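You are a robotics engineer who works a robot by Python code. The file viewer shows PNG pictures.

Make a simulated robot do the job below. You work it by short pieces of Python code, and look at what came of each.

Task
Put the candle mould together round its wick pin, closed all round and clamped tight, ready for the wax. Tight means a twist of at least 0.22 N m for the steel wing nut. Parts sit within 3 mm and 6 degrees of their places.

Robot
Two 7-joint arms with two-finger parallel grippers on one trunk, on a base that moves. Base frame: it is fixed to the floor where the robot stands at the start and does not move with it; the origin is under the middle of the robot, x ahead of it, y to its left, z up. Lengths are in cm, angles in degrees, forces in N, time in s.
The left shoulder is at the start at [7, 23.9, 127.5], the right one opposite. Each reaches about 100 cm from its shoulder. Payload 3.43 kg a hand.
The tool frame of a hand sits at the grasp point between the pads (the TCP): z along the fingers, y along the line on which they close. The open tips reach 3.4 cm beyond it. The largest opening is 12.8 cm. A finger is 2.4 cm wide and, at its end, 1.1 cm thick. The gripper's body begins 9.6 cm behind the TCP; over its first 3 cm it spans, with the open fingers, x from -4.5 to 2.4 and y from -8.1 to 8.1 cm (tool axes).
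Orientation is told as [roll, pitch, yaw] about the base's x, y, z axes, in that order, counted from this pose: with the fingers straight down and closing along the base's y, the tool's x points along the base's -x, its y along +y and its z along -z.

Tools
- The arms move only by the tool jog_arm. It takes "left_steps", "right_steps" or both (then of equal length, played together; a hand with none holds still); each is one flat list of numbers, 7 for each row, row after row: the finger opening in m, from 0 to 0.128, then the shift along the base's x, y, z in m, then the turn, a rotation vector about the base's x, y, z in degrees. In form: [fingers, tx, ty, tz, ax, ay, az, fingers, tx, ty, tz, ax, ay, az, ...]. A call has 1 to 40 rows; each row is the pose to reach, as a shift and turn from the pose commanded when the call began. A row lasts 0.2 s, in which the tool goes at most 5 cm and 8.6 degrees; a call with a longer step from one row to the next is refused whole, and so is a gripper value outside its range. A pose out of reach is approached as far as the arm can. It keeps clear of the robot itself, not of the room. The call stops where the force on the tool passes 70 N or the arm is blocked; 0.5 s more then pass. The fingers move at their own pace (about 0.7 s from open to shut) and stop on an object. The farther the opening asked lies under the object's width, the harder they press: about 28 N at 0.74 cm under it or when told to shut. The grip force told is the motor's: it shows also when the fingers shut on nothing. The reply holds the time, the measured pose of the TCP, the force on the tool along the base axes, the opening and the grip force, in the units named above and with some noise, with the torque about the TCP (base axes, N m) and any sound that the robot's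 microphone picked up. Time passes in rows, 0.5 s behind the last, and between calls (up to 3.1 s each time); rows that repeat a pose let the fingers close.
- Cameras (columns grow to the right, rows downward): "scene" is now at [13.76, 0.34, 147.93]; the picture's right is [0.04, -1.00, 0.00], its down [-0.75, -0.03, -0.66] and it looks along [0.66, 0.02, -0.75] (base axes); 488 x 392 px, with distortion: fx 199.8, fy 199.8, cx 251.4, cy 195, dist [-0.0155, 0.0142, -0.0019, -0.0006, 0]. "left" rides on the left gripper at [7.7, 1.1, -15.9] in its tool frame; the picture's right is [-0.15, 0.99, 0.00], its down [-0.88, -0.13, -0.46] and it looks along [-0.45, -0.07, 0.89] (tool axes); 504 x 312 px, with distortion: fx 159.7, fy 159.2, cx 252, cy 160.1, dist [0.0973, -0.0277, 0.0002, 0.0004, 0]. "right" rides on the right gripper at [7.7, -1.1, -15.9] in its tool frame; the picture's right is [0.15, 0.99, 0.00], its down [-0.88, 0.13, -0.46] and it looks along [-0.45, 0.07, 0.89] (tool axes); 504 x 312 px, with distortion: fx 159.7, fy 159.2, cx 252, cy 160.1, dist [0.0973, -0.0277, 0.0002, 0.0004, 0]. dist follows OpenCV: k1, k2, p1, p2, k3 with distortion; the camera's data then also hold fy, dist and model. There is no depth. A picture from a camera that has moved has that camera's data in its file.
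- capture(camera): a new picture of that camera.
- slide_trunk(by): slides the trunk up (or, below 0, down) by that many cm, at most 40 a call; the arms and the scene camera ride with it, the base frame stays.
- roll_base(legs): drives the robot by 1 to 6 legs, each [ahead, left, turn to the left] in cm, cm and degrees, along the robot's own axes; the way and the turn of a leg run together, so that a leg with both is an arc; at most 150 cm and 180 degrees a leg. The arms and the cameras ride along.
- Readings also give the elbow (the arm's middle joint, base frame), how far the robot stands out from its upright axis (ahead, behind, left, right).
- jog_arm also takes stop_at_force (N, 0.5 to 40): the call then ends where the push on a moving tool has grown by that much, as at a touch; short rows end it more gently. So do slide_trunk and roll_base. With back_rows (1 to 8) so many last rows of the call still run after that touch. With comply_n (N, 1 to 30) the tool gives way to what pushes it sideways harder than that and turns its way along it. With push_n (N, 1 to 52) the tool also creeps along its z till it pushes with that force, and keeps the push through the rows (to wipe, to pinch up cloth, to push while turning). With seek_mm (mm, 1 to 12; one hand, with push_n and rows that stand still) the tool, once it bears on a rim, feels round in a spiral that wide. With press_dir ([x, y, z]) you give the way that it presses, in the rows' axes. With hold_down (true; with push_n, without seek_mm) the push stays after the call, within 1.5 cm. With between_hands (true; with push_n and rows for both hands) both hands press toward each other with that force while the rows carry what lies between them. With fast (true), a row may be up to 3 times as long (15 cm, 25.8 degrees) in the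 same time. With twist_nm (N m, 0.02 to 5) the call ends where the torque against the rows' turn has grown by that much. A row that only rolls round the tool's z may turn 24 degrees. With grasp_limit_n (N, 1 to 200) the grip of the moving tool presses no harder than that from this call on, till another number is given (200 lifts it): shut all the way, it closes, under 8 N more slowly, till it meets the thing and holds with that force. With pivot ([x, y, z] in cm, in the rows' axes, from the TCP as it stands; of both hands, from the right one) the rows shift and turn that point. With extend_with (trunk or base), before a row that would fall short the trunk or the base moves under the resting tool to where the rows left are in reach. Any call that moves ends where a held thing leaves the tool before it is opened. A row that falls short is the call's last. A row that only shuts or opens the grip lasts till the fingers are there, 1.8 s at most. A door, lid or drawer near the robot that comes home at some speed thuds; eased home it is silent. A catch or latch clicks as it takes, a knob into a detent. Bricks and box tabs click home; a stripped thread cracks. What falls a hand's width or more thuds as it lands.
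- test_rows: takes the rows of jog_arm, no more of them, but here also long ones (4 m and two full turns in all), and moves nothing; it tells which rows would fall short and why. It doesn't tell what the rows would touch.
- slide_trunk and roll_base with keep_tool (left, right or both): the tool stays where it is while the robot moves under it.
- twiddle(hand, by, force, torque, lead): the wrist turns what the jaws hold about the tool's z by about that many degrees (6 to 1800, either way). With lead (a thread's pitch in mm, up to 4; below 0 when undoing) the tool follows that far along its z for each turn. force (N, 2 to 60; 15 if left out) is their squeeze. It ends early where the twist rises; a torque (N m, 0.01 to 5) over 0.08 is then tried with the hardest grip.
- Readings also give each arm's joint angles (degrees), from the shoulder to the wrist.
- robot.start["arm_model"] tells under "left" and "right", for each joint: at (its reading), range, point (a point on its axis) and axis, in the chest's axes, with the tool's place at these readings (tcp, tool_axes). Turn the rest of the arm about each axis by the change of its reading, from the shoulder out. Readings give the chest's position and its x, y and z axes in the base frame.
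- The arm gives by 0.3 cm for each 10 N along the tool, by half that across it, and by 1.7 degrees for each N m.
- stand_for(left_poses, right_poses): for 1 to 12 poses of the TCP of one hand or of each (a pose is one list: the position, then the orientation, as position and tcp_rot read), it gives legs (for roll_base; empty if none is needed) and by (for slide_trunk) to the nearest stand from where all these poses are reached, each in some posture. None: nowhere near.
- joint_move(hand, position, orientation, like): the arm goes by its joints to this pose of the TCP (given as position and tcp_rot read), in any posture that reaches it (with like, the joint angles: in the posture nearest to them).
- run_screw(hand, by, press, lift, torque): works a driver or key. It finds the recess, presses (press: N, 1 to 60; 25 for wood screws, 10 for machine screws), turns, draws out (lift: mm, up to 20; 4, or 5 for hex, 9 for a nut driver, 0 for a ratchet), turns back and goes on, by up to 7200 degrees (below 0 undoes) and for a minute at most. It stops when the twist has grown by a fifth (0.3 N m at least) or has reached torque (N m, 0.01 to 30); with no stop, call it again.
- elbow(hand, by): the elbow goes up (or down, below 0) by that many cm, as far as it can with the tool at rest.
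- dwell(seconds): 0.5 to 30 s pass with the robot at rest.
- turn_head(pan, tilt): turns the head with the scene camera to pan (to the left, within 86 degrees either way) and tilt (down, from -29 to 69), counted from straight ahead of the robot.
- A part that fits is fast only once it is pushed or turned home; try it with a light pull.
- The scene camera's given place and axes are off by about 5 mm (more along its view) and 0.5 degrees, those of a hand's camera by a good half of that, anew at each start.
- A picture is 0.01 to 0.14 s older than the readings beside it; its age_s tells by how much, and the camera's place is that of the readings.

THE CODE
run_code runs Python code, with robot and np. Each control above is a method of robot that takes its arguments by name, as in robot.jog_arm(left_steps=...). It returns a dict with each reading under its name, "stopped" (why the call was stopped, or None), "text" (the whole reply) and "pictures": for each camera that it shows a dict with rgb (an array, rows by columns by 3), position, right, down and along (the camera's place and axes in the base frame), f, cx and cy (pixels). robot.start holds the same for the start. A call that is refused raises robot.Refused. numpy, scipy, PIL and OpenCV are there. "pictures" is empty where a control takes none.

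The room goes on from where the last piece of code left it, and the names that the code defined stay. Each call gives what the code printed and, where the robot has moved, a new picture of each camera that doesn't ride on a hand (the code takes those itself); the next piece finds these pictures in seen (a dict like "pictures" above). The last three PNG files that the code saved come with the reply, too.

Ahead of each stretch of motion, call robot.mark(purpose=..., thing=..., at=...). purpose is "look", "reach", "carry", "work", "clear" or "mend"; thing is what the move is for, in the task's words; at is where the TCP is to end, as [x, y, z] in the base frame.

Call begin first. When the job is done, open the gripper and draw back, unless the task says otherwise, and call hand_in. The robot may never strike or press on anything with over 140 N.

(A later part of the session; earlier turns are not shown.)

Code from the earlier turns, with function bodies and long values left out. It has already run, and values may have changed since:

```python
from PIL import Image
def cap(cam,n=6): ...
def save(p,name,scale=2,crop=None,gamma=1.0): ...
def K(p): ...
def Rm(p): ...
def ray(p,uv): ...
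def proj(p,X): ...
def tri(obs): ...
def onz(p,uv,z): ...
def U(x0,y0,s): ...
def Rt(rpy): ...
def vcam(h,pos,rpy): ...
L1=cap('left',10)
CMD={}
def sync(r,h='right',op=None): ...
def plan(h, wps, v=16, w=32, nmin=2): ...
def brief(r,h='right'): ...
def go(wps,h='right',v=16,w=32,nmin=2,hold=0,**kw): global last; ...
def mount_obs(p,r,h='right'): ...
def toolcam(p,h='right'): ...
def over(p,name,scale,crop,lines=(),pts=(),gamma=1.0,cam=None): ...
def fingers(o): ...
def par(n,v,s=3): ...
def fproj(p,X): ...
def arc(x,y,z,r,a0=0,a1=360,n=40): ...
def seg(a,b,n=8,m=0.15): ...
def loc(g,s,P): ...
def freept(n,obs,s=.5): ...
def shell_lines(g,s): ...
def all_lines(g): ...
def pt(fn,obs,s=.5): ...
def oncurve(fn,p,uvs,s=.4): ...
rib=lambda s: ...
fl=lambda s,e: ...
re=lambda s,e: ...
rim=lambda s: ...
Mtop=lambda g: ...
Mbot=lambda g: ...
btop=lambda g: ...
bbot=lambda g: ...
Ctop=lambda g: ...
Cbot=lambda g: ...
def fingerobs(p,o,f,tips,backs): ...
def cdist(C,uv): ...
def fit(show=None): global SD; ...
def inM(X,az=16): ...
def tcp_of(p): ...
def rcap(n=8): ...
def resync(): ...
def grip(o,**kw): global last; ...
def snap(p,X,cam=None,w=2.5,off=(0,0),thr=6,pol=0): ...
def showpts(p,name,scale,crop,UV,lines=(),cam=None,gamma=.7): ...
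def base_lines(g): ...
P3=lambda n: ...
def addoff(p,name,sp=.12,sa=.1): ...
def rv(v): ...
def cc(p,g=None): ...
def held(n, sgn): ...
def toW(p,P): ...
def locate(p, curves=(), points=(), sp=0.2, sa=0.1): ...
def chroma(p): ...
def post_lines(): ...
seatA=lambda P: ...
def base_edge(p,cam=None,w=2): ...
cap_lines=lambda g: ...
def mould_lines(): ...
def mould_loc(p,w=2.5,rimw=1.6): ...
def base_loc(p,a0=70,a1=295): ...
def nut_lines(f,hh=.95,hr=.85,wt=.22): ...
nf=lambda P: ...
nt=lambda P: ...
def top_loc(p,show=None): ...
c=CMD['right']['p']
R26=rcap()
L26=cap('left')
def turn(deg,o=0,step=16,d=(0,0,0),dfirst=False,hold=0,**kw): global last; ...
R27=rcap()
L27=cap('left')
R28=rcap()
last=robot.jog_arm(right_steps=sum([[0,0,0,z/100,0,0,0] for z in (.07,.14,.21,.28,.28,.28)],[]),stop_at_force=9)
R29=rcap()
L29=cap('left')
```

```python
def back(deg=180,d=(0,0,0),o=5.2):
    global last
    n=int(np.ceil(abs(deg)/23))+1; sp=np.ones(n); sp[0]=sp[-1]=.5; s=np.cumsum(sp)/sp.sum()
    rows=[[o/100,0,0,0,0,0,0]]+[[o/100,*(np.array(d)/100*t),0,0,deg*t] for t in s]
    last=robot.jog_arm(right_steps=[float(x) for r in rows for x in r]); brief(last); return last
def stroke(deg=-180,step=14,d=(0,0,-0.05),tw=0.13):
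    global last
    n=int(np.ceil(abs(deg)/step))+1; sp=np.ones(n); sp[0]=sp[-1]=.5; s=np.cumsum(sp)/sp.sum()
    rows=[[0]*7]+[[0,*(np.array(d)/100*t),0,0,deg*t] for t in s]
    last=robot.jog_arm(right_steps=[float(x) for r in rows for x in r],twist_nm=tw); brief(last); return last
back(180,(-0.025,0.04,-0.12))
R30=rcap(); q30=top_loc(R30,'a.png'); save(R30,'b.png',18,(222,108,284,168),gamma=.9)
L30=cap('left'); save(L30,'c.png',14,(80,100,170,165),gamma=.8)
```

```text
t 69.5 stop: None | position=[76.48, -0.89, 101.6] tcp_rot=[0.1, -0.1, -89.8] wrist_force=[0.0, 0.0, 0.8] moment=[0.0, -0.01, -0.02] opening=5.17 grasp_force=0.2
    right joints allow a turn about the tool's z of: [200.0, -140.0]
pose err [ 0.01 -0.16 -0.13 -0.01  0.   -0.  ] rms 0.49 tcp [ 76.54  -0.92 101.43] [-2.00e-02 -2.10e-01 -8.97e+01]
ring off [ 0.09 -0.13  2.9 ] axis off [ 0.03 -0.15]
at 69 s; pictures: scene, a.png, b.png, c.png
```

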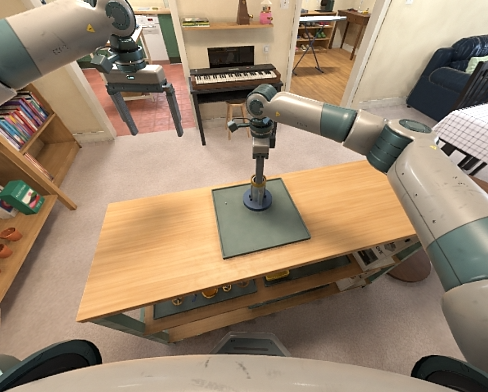

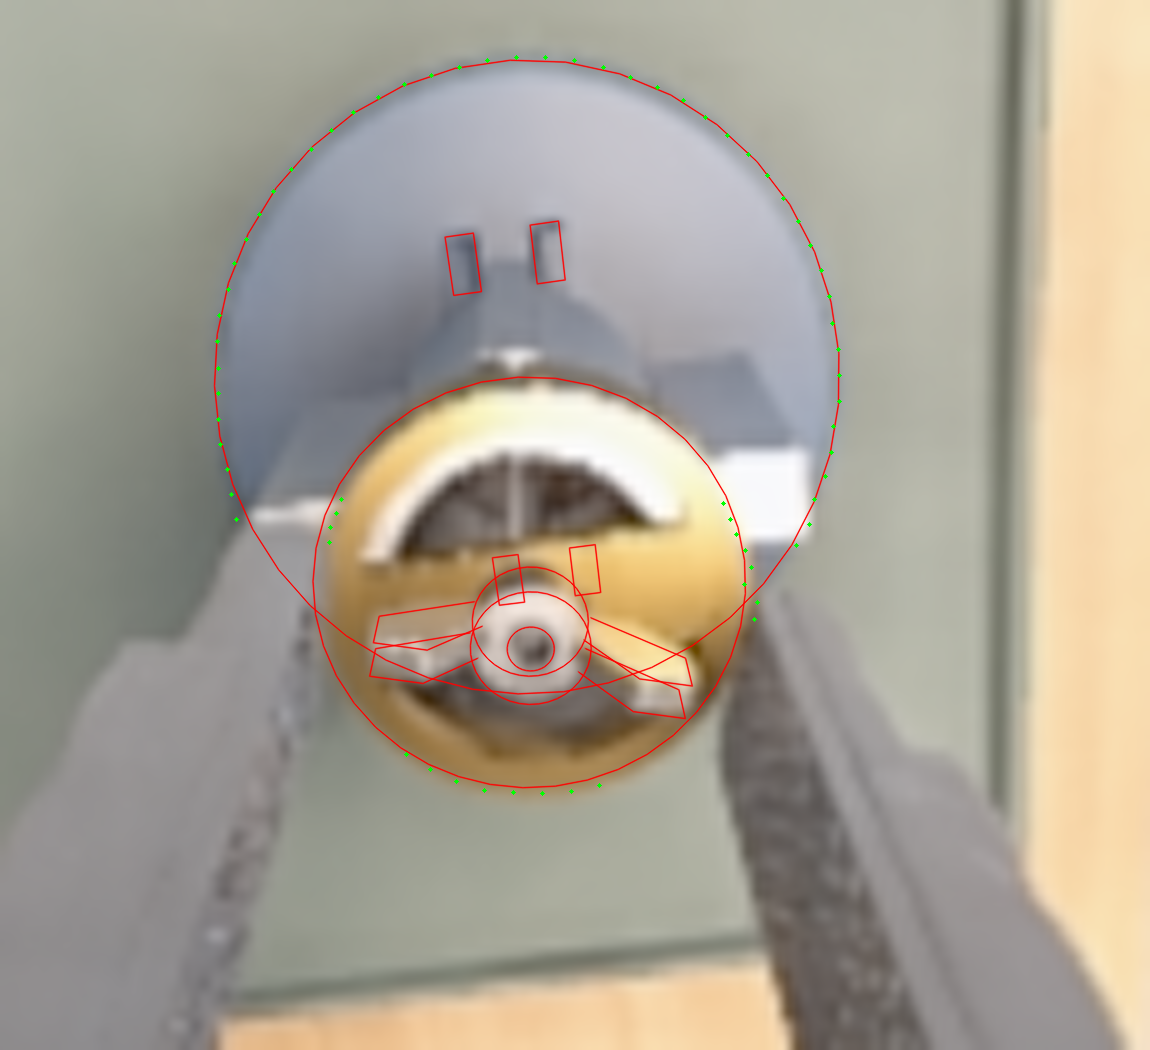

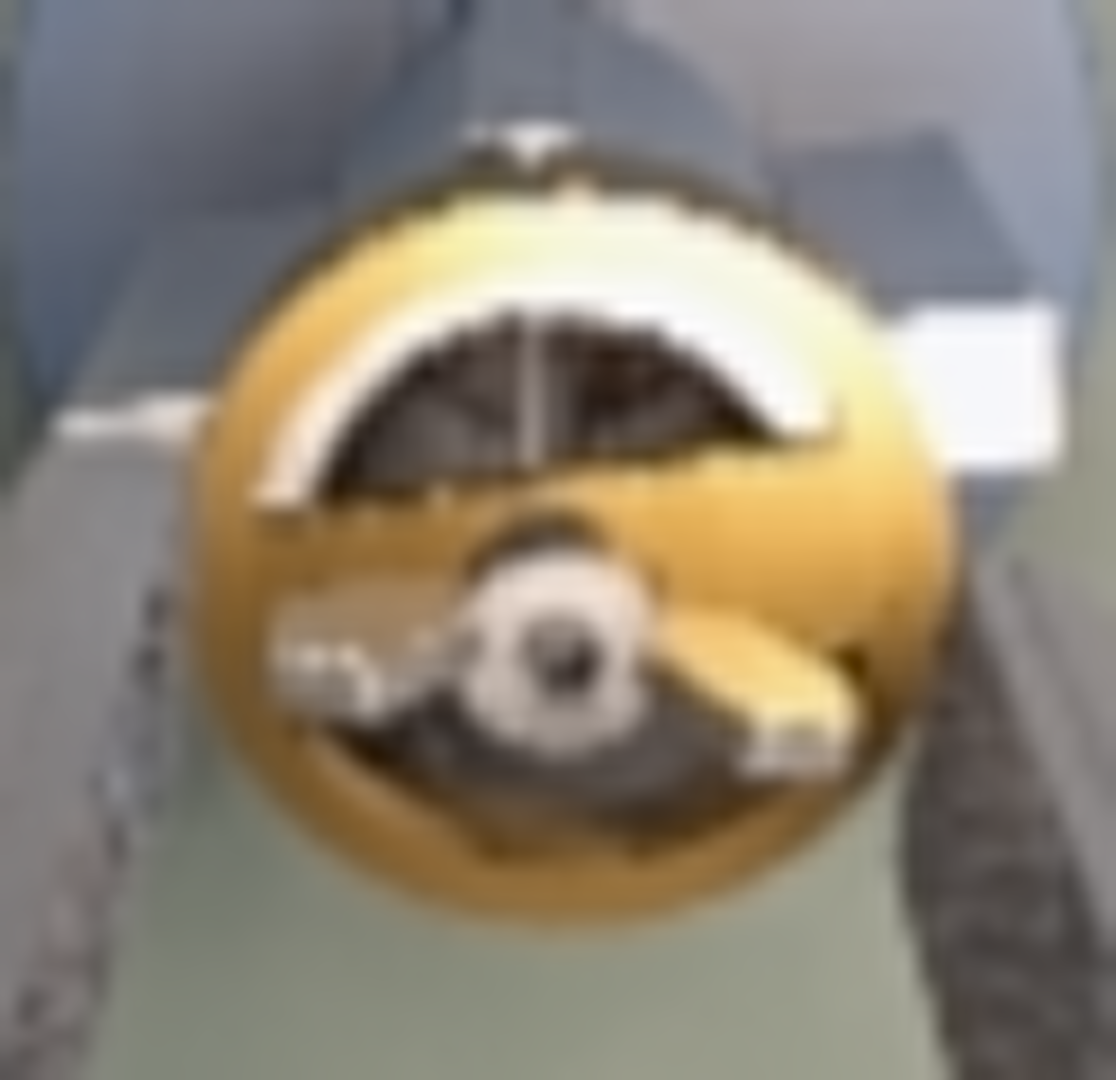

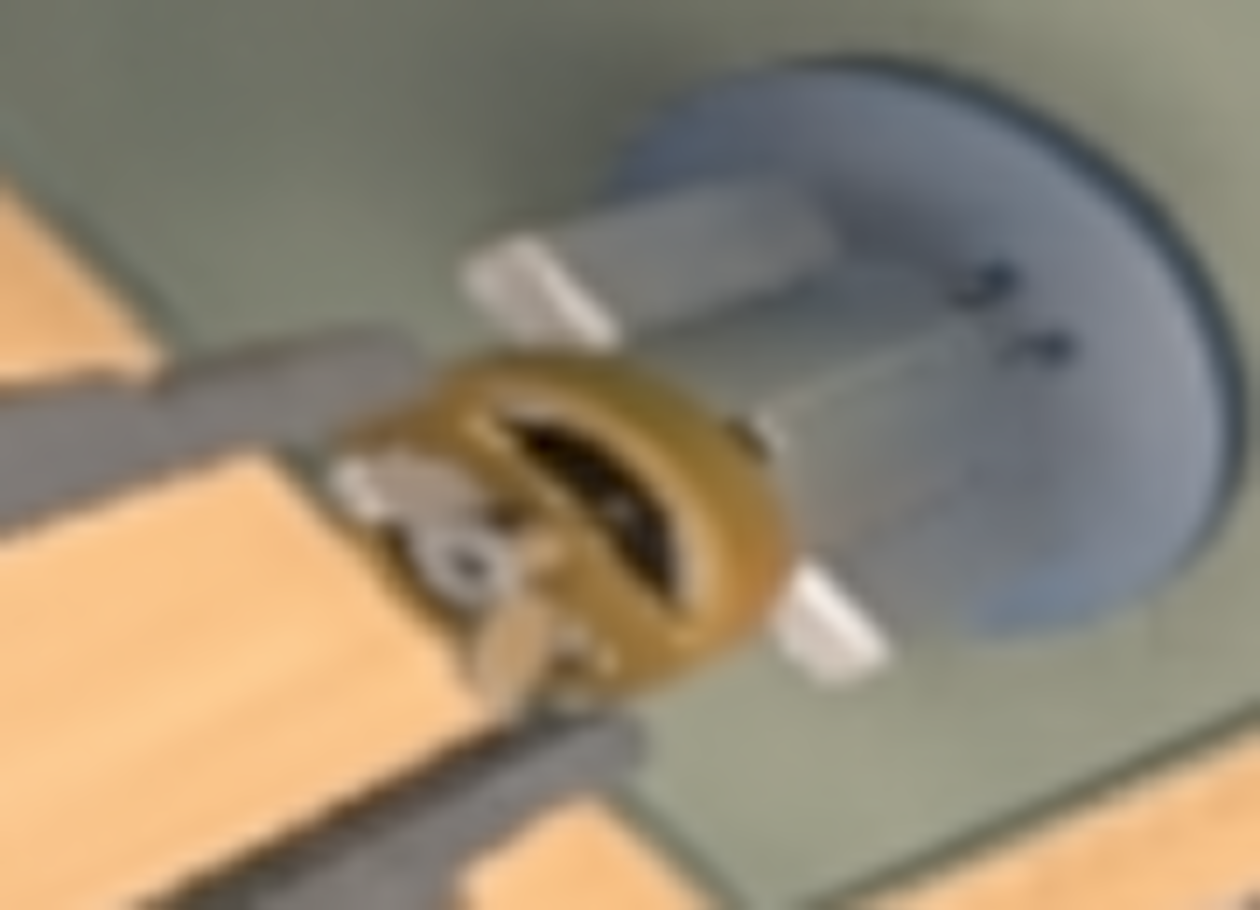

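```python
LS=[L30]; NS=0
def lview(names='c.png',pics=None):
    pics=pics or LS[-4:]
    Image.fromarray(np.hstack([over(p,None,9,(98,118,142,156),cam=cc(L1),gamma=.8) for p in pics])).save(names)
r=stroke(d=(0,0.02,-0.05)); NS+=1; LS.append(cap('left'))
if not r['stopped']:
    back(180,(0,0.02,-0.3)); LS.append(cap('left')); R31=rcap(); q31=top_loc(R31,'a.png')
    r=stroke(); NS+=1; LS.append(cap('left'))
R32=rcap(); q32=top_loc(R32,'b.png'); lview()
```

```text
t 73.3 stop: None | position=[76.5, -0.71, 101.46] tcp_rot=[0.0, -0.3, 89.7] wrist_force=[3.2, 2.8, 2.6] moment=[-0.02, 0.03, 0.05] opening=3.88 grasp_force=27.6
    right joints allow a turn about the tool's z of: [20.0, -320.0]
t 76.2 stop: None | position=[76.42, -0.73, 101.09] tcp_rot=[-0.1, -0.4, -89.6] wrist_force=[0.1, -0.3, 0.8] moment=[-0.01, -0.04, 0.0] opening=5.15 grasp_force=0.1
    right joints allow a turn about the tool's z of: [200.0, -140.0]
pose err [ 0.05 -0.22 -0.11 -0.01 -0.    0.  ] rms 0.56 tcp [ 76.49  -0.86 101.06] [-7.000e-02 -2.900e-01 -8.967e+01]
ring off [ 0.07 -0.13  2.92] axis off [-0.01 -0.09]
t 79.9 stop: None | position=[76.47, -0.71, 101.04] tcp_rot=[-0.2, -0.2, 89.9] wrist_force=[2.9, -0.7, 2.5] moment=[0.01, -0.04, 0.08] opening=3.88 grasp_force=27.9
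    right joints allow a turn about the tool's z of: [20.0, -320.0]
pose err [ 0.   -0.02 -0.01 -0.01  0.    0.  ] rms 0.42 tcp [ 76.43  -0.7  100.99] [-0.12 -0.26 89.91]
ring off [-0.    0.23  2.85] axis off [-0.06  0.1 ]
at 80 s; pictures: scene, a.png, b.png, c.png
```

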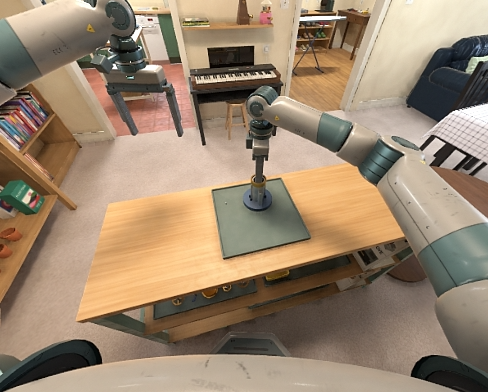

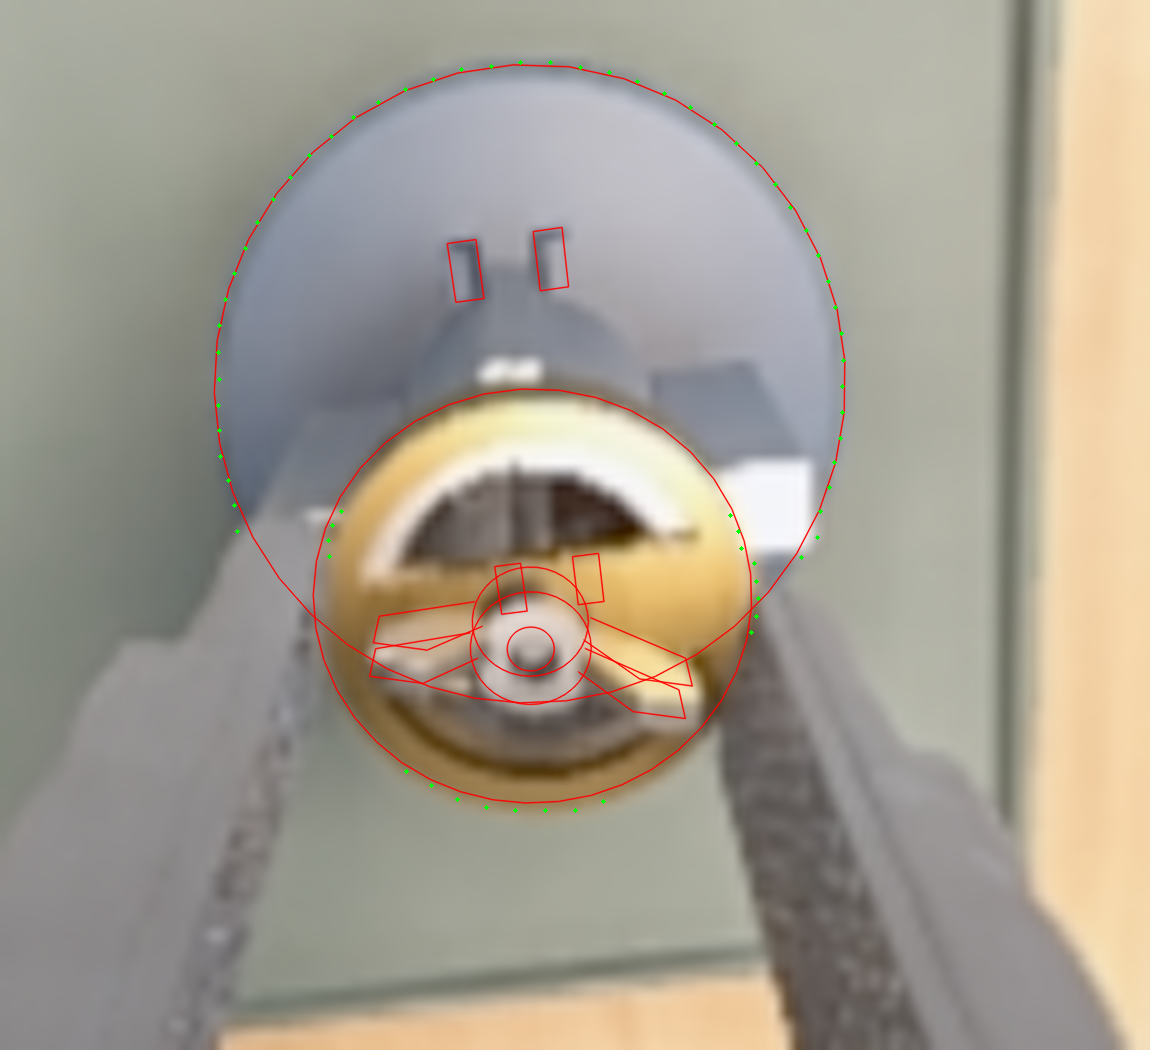

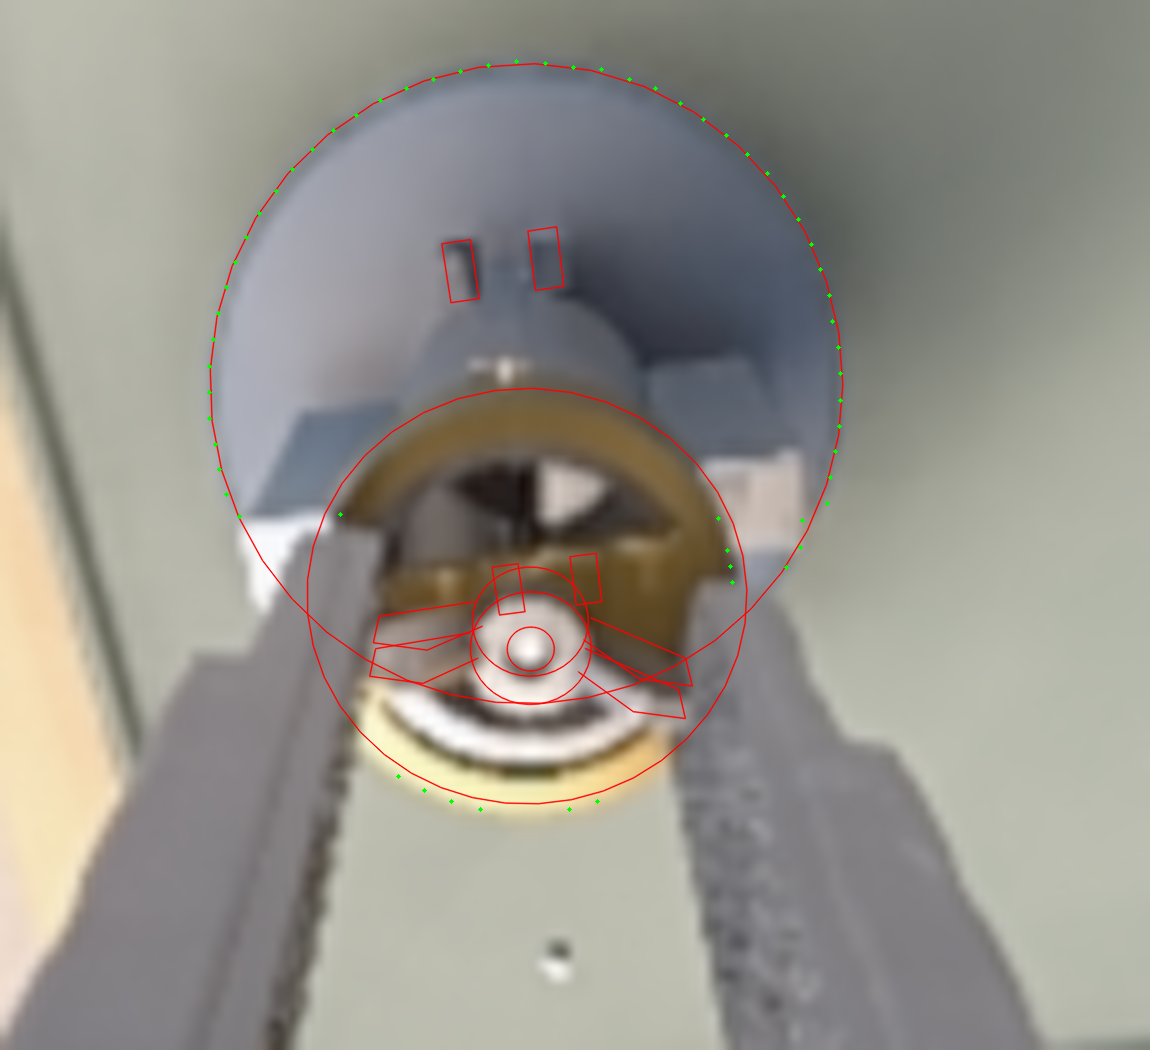

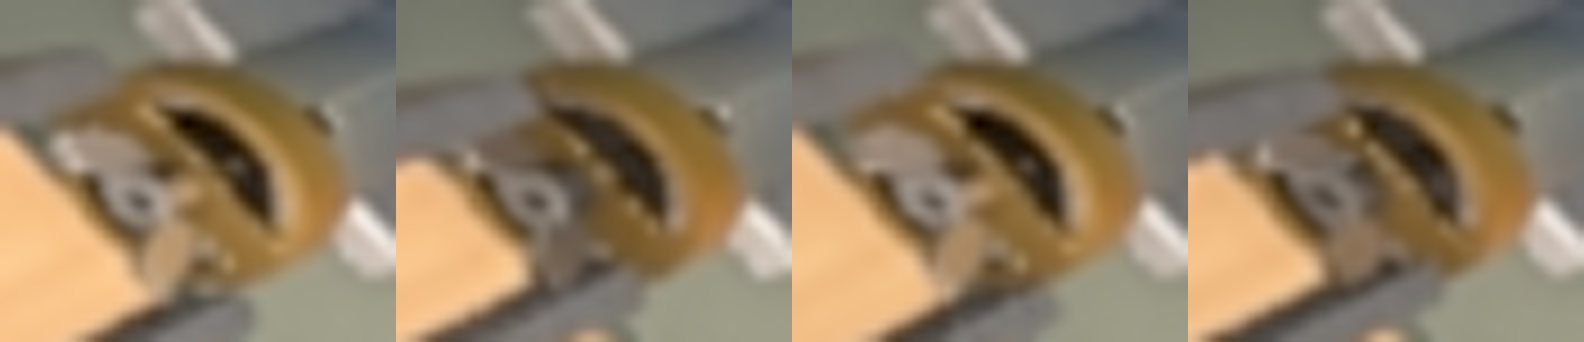

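```python
for i in range(5):
    F=np.array(last['right_wrist_force'])
    back(180,(*np.clip(F[:2]*0.01,-.04,.04),0))
    if last['stopped']: break
    LS.append(cap('left')); Rb=rcap()
    r=stroke(d=(0,0,-0.045),tw=0.14); NS+=1
    if r['stopped'] or r['right_moment'][2]>0.15 or abs(r['right_opening']-3.88)>.1 or np.linalg.norm(r['right_wrist_force'])>9: break
LS.append(cap('left'))
R33=rcap(); q33=top_loc(R33,'a.png'); save(R33,'b.png',18,(222,108,284,168),gamma=.9); lview()
```

```text
t 82.5 stop: None | position=[76.43, -0.72, 101.08] tcp_rot=[0.1, -0.3, -89.9] wrist_force=[-0.6, -0.1, 0.1] moment=[-0.02, 0.0, 0.01] opening=5.22 grasp_force=0.0
    right joints allow a turn about the tool's z of: [200.0, -140.0]
t 86.2 stop: None | position=[76.66, -0.7, 101.04] tcp_rot=[0.0, -0.4, 90.3] wrist_force=[-0.6, 0.6, 2.3] moment=[0.06, 0.0, 0.04] opening=3.9 grasp_force=28.2
    right joints allow a turn about the tool's z of: [20.0, -320.0]
t 89.0 stop: None | position=[76.49, -0.74, 100.98] tcp_rot=[0.0, -0.3, -90.0] wrist_force=[0.5, -0.2, 0.8] moment=[-0.01, 0.03, -0.02] opening=5.18 grasp_force=0.1
    right joints allow a turn about the tool's z of: [200.0, -140.0]
t 92.8 stop: None | position=[76.47, -0.72, 101.12] tcp_rot=[0.0, -0.3, 90.0] wrist_force=[1.3, 0.9, 0.7] moment=[0.05, -0.03, 0.0] opening=3.93 grasp_force=27.9
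    right joints allow a turn about the tool's z of: [20.0, -320.0]
t 95.6 stop: None | position=[76.46, -0.7, 101.1] tcp_rot=[0.1, -0.2, -89.7] wrist_force=[-0.4, -0.1, 0.6] moment=[0.0, -0.01, -0.01] opening=5.19 grasp_force=0.1
    right joints allow a turn about the tool's z of: [200.0, -140.0]
t 99.5 stop: None | position=[76.49, -0.71, 100.97] tcp_rot=[0.1, -0.2, 89.7] wrist_force=[-1.4, -2.5, 0.5] moment=[0.01, 0.01, 0.03] opening=3.88 grasp_force=28.2
    right joints allow a turn about the tool's z of: [20.0, -320.0]
t 102.1 stop: None | position=[76.5, -0.73, 101.01] tcp_rot=[0.1, -0.1, -89.8] wrist_force=[-0.3, -0.1, -0.8] moment=[0.0, 0.0, -0.03] opening=5.18 grasp_force=0.0
    right joints allow a turn about the tool's z of: [200.0, -140.0]
t 105.8 stop: None | position=[76.48, -0.66, 100.95] tcp_rot=[0.1, -0.1, 90.0] wrist_force=[2.6, 0.4, 2.6] moment=[0.05, 0.0, 0.03] opening=3.88 grasp_force=28.0
    right joints allow a turn about the tool's z of: [20.0, -320.0]
t 108.6 stop: None | position=[76.46, -0.65, 100.87] tcp_rot=[0.0, -0.5, -89.8] wrist_force=[0.0, -0.4, 0.1] moment=[0.02, 0.0, -0.04] opening=5.17 grasp_force=0.1
    right joints allow a turn about the tool's z of: [200.0, -140.0]
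t 112.3 stop: None | position=[76.55, -0.81, 100.72] tcp_rot=[-0.2, -0.2, 89.9] wrist_force=[2.4, -3.0, 1.1] moment=[-0.03, -0.03, 0.06] opening=3.91 grasp_force=28.0
    right joints allow a turn about the tool's z of: [20.0, -320.0]
pose err [-0.13  0.   -0.06 -0.01  0.01  0.  ] rms 0.41 tcp [ 76.43  -0.8  100.73] [-6.000e-02 -0.000e+00  8.991e+01]
ring off [0.01 0.18 2.89] axis off [-0.07 -0.01]
at 112 s; pictures: scene, a.png, b.png, c.png
```

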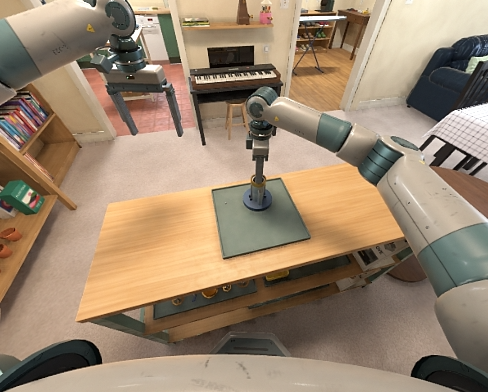

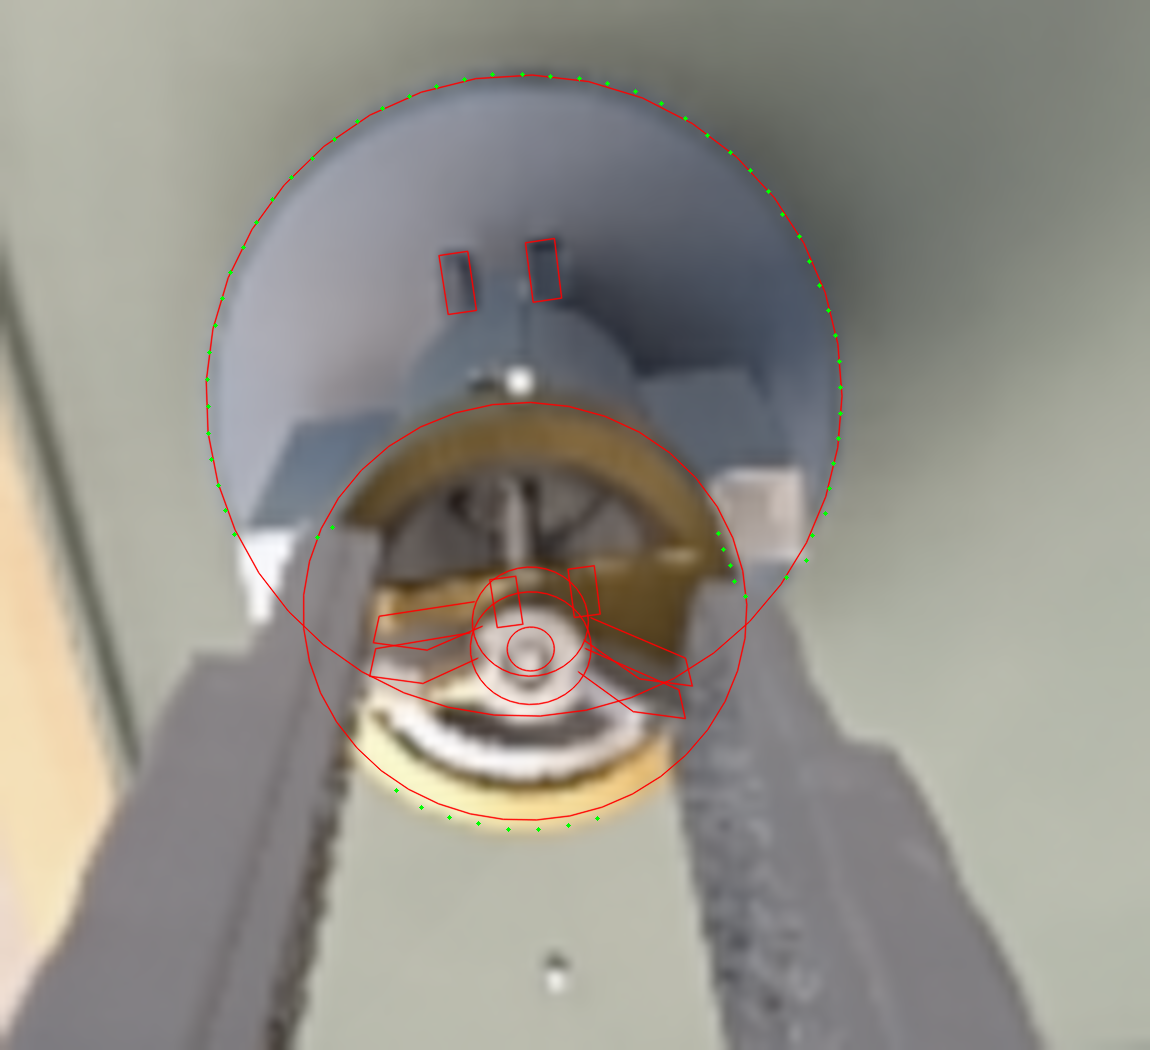

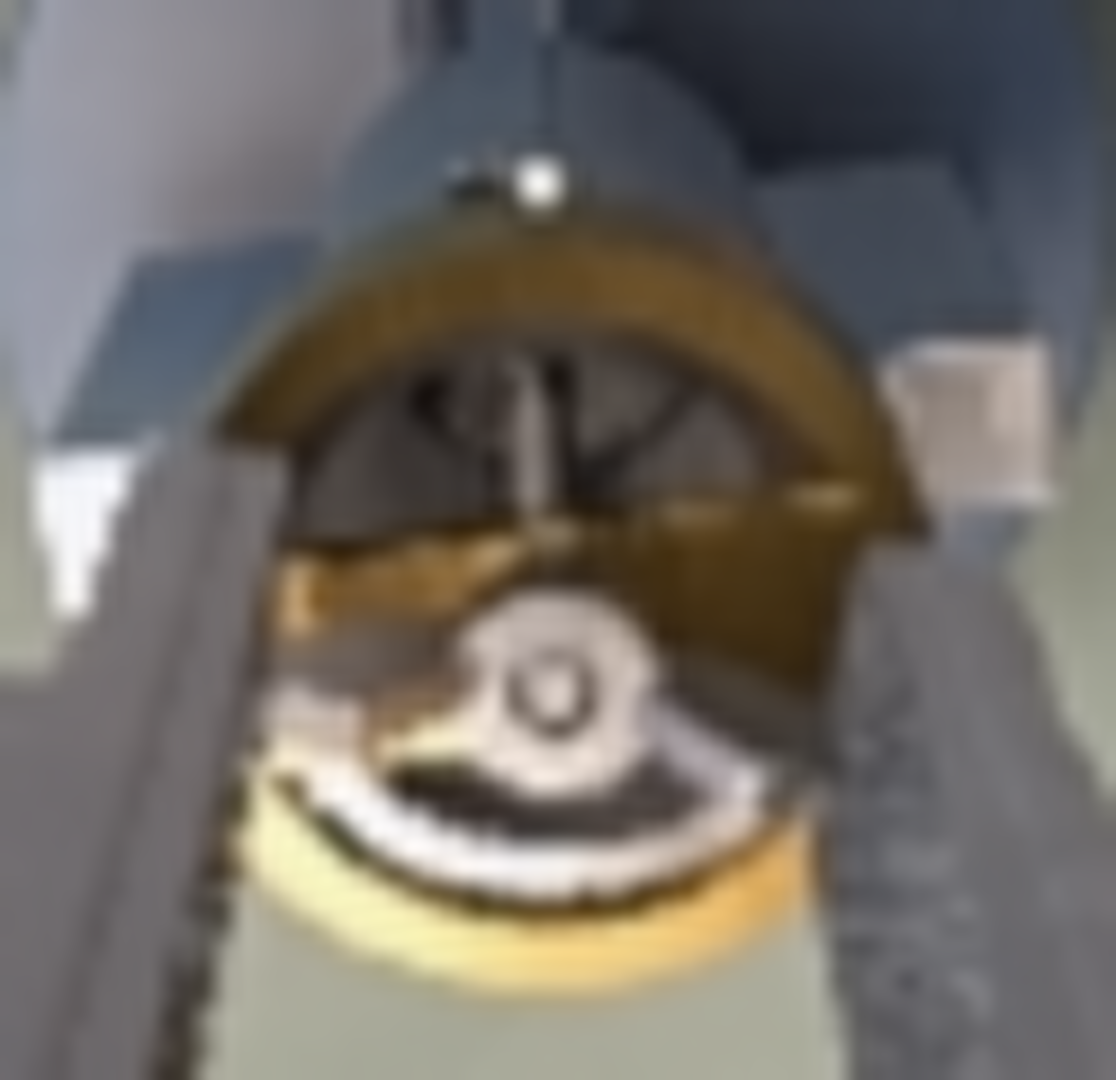

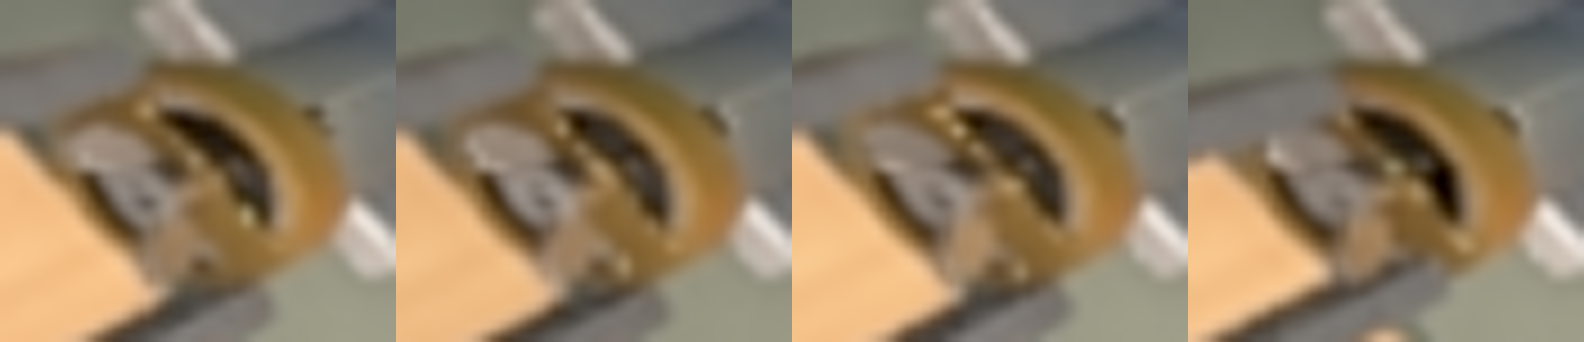

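```python
for i in range(5):
    F=np.array(last['right_wrist_force'])
    back(180,(*np.clip(F[:2]*0.007,-.04,.04),0))
    if last['stopped']: break
    LS.append(cap('left')); Rb=rcap()
    r=stroke(step=10,d=(0,0,-0.045),tw=0.14); NS+=1
    if r['stopped'] or r['right_moment'][2]>0.14 or abs(r['right_opening']-3.88)>.1 or np.linalg.norm(r['right_wrist_force'])>9: break
LS.append(cap('left'))
R34=rcap(); q34=top_loc(R34,'a.png'); save(R34,'b.png',18,(222,108,284,168),gamma=.9); lview()
```

```text
t 115.2 stop: None | position=[76.57, -0.74, 100.83] tcp_rot=[0.0, -0.4, -89.8] wrist_force=[0.1, -0.4, 0.0] moment=[-0.03, -0.03, 0.02] opening=5.2 grasp_force=0.0
    right joints allow a turn about the tool's z of: [200.0, -140.0]
t 119.8 stop: None | position=[76.54, -0.7, 100.76] tcp_rot=[0.1, -0.3, 90.4] wrist_force=[-1.5, 1.8, 0.7] moment=[0.07, 0.01, -0.01] opening=3.89 grasp_force=27.9
    right joints allow a turn about the tool's z of: [20.0, -320.0]
t 122.6 stop: None | position=[76.64, -0.64, 100.74] tcp_rot=[-0.1, -0.5, -89.6] wrist_force=[0.1, -0.4, -0.8] moment=[0.02, 0.02, 0.02] opening=5.19 grasp_force=0.2
    right joints allow a turn about the tool's z of: [200.0, -140.0]
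t 125.6 stop: stopped in row 10 (right hand): the torque grew by the amount asked; the commanded pose is now the measured one | position=[76.53, -0.65, 100.65] tcp_rot=[-0.1, -0.3, -161.3] wrist_force=[-0.3, 0.1, 0.2] moment=[0.05, -0.02, -0.12] opening=3.9 grasp_force=27.7
    right joints allow a turn about the tool's z of: [130.0, -210.0]
    stopped in row 10 (right hand): the torque grew by the amount asked; the commanded pose is now the measured one
pose err [ 0.09 -0.21 -0.03 -0.01 -0.01  0.01] rms 0.27 tcp [ 76.45  -0.88 100.67] [-1.1000e-01 -3.2000e-01 -1.6134e+02]
ring off [-0.01 -0.08  2.96] axis off [-0.07 -0.09]
at 126 s; pictures: scene, a.png, b.png, c.png
```

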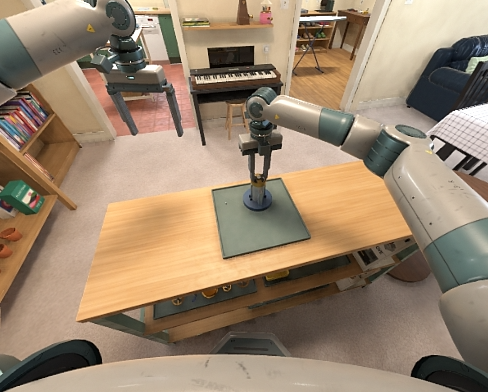

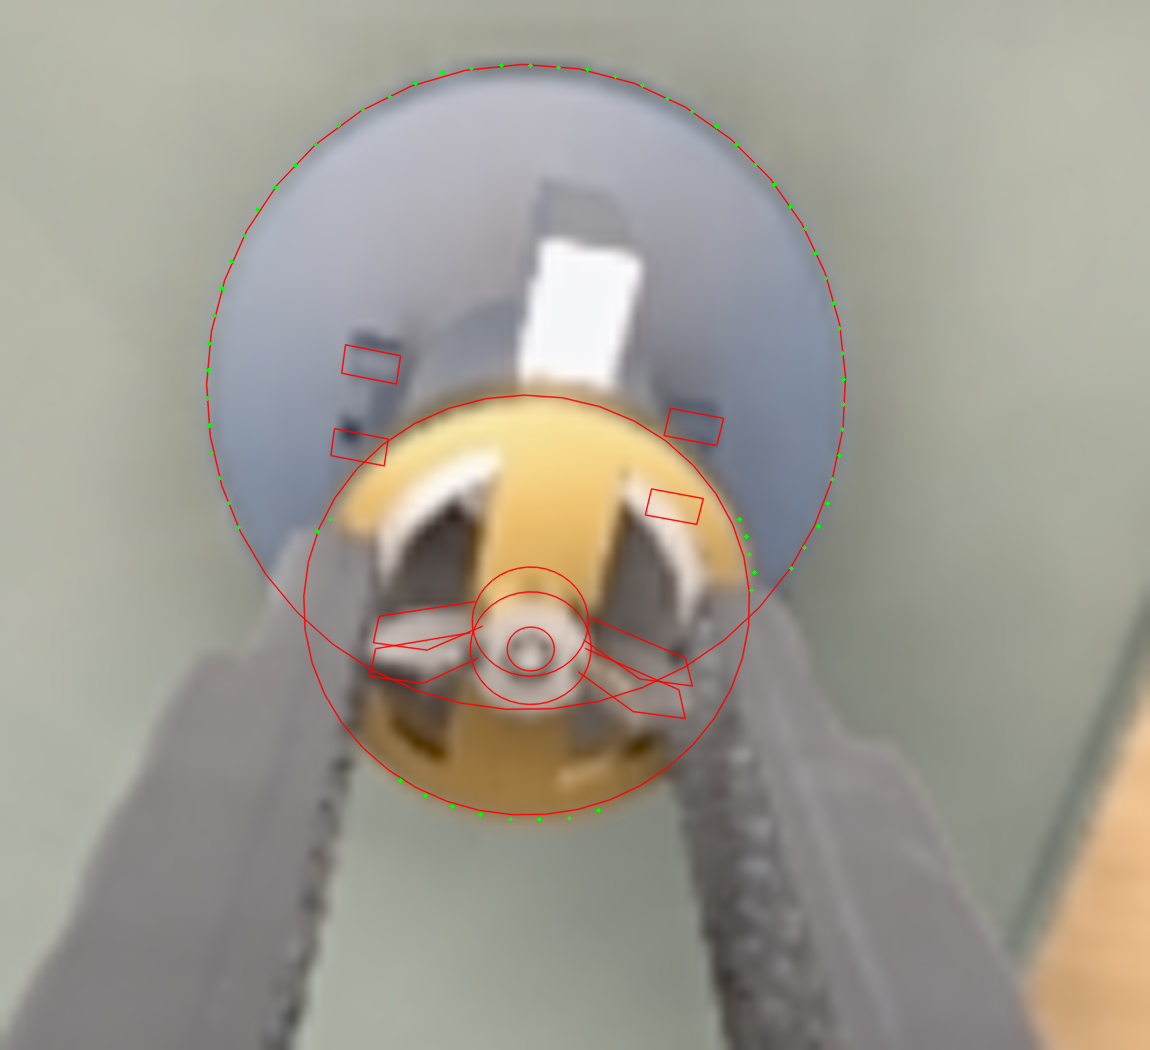

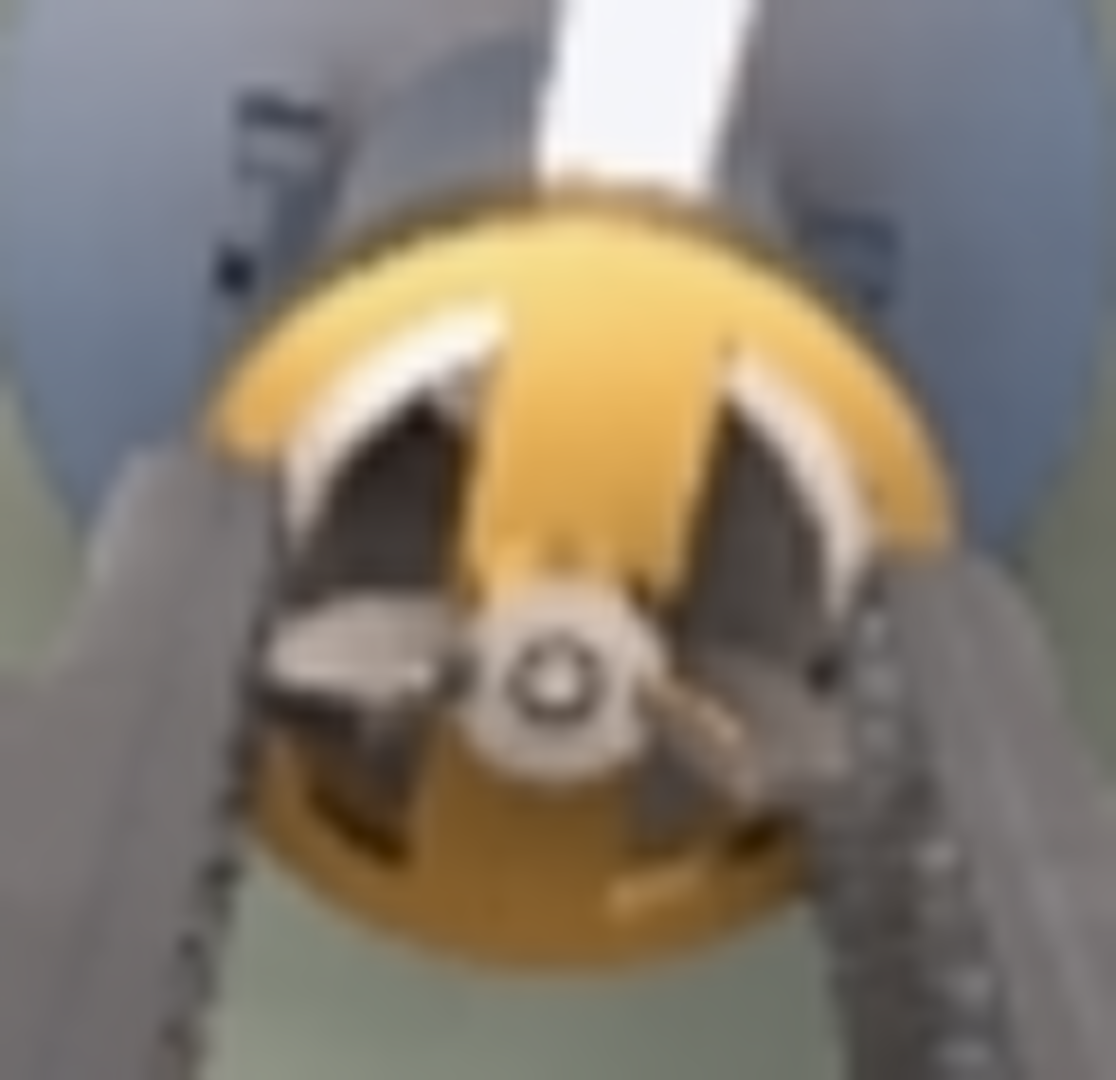

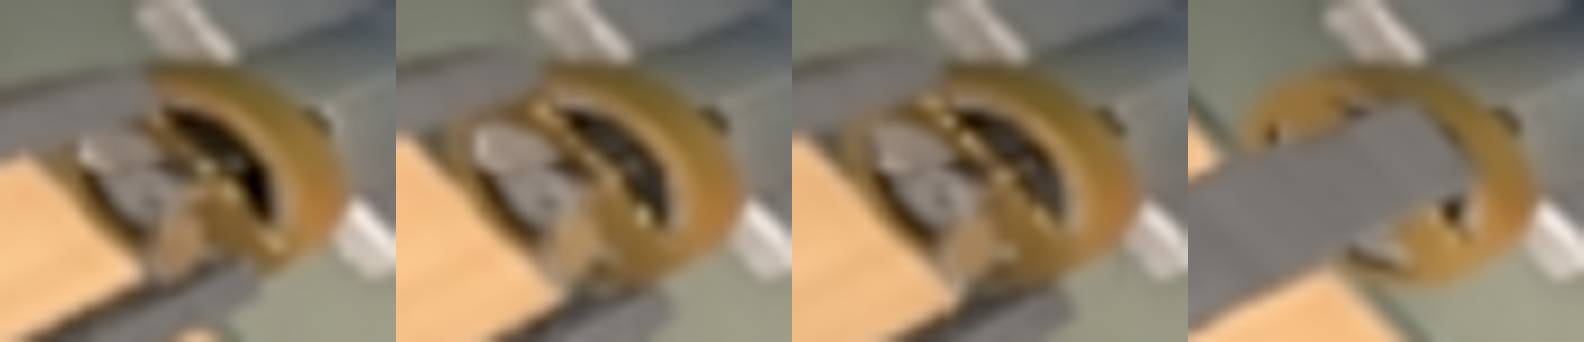

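```python
r=turn(-7,step=2,twist_nm=0.48)
```

```text
t 126.8 stop: None | position=[76.53, -0.65, 100.65] tcp_rot=[-0.1, -0.3, -167.5] wrist_force=[-1.4, 0.1, 0.0] moment=[0.07, -0.02, 0.14] opening=3.9 grasp_force=27.7
    right joints allow a turn about the tool's z of: [120.0, -220.0]
at 127 s; pictures: scene
```

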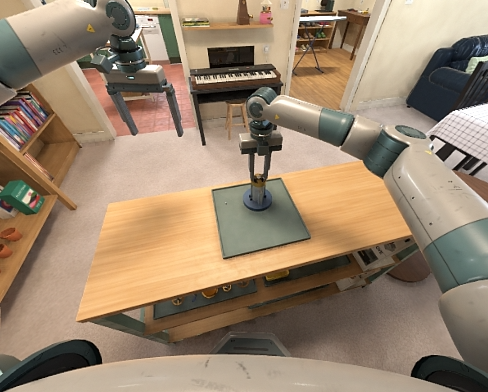

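```python
r=turn(-24,step=3,d=(0,0,-0.005),twist_nm=0.22)
R35=rcap(); q35=top_loc(R35,'a.png')
```

```text
t 129.5 stop: None | position=[76.53, -0.65, 100.64] tcp_rot=[-0.1, -0.2, 168.7] wrist_force=[-0.2, -0.4, 0.4] moment=[0.01, 0.04, 0.26] opening=3.9 grasp_force=28.1
    right joints allow a turn about the tool's z of: [100.0, -240.0]
pose err [-0.07 -0.15 -0.05 -0.02  0.    0.  ] rms 0.22 tcp [ 76.42  -0.84 100.65] [-1.3000e-01 -1.4000e-01  1.6879e+02]
ring off [-0.05 -0.06  2.95] axis off [-0.09 -0.04]
at 129 s; pictures: scene, a.png
```

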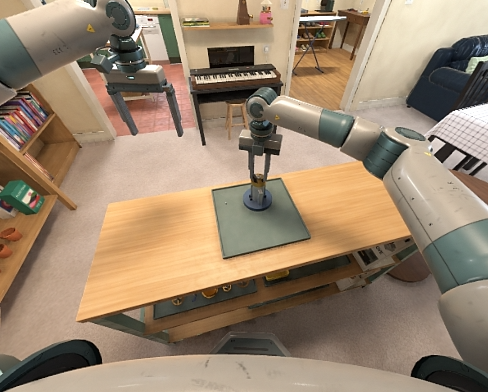

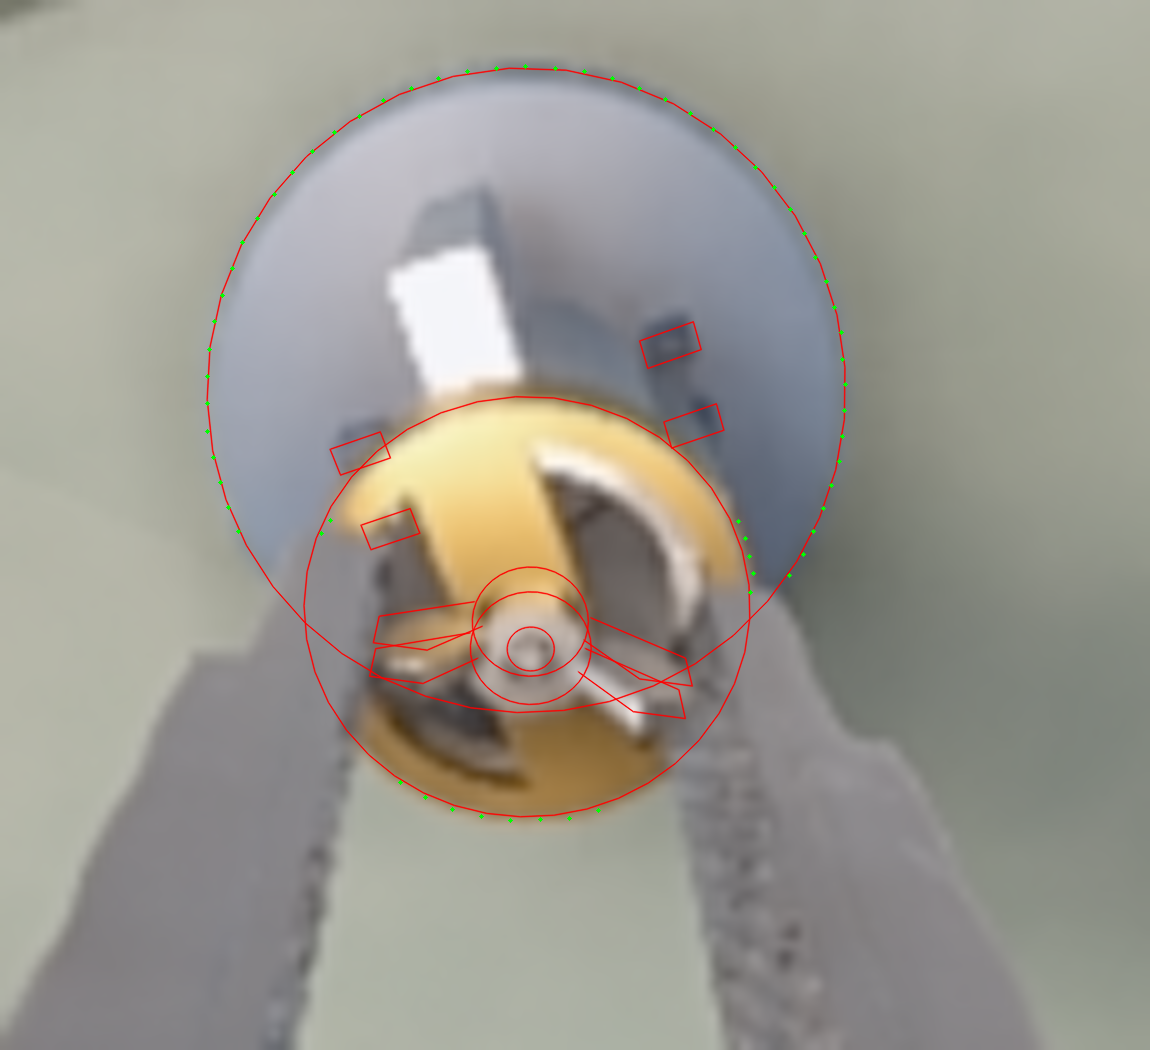

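```python
r=turn(-14,step=3,twist_nm=0.17)
R36=rcap(); q36=top_loc(R36,'a.png')
```

```text
t 131.6 stop: None | position=[76.56, -0.65, 100.64] tcp_rot=[0.1, -0.3, 155.2] wrist_force=[-0.2, -0.5, 0.5] moment=[0.03, -0.02, 0.43] opening=3.9 grasp_force=28.2
    right joints allow a turn about the tool's z of: [80.0, -260.0]
pose err [-0.08 -0.14 -0.02 -0.02  0.01  0.  ] rms 0.22 tcp [ 76.44  -0.8  100.69] [  0.16  -0.3  155.17]
ring off [-0.07 -0.02  2.95] axis off [-0.08 -0.02]
at 132 s; pictures: scene, a.png
```

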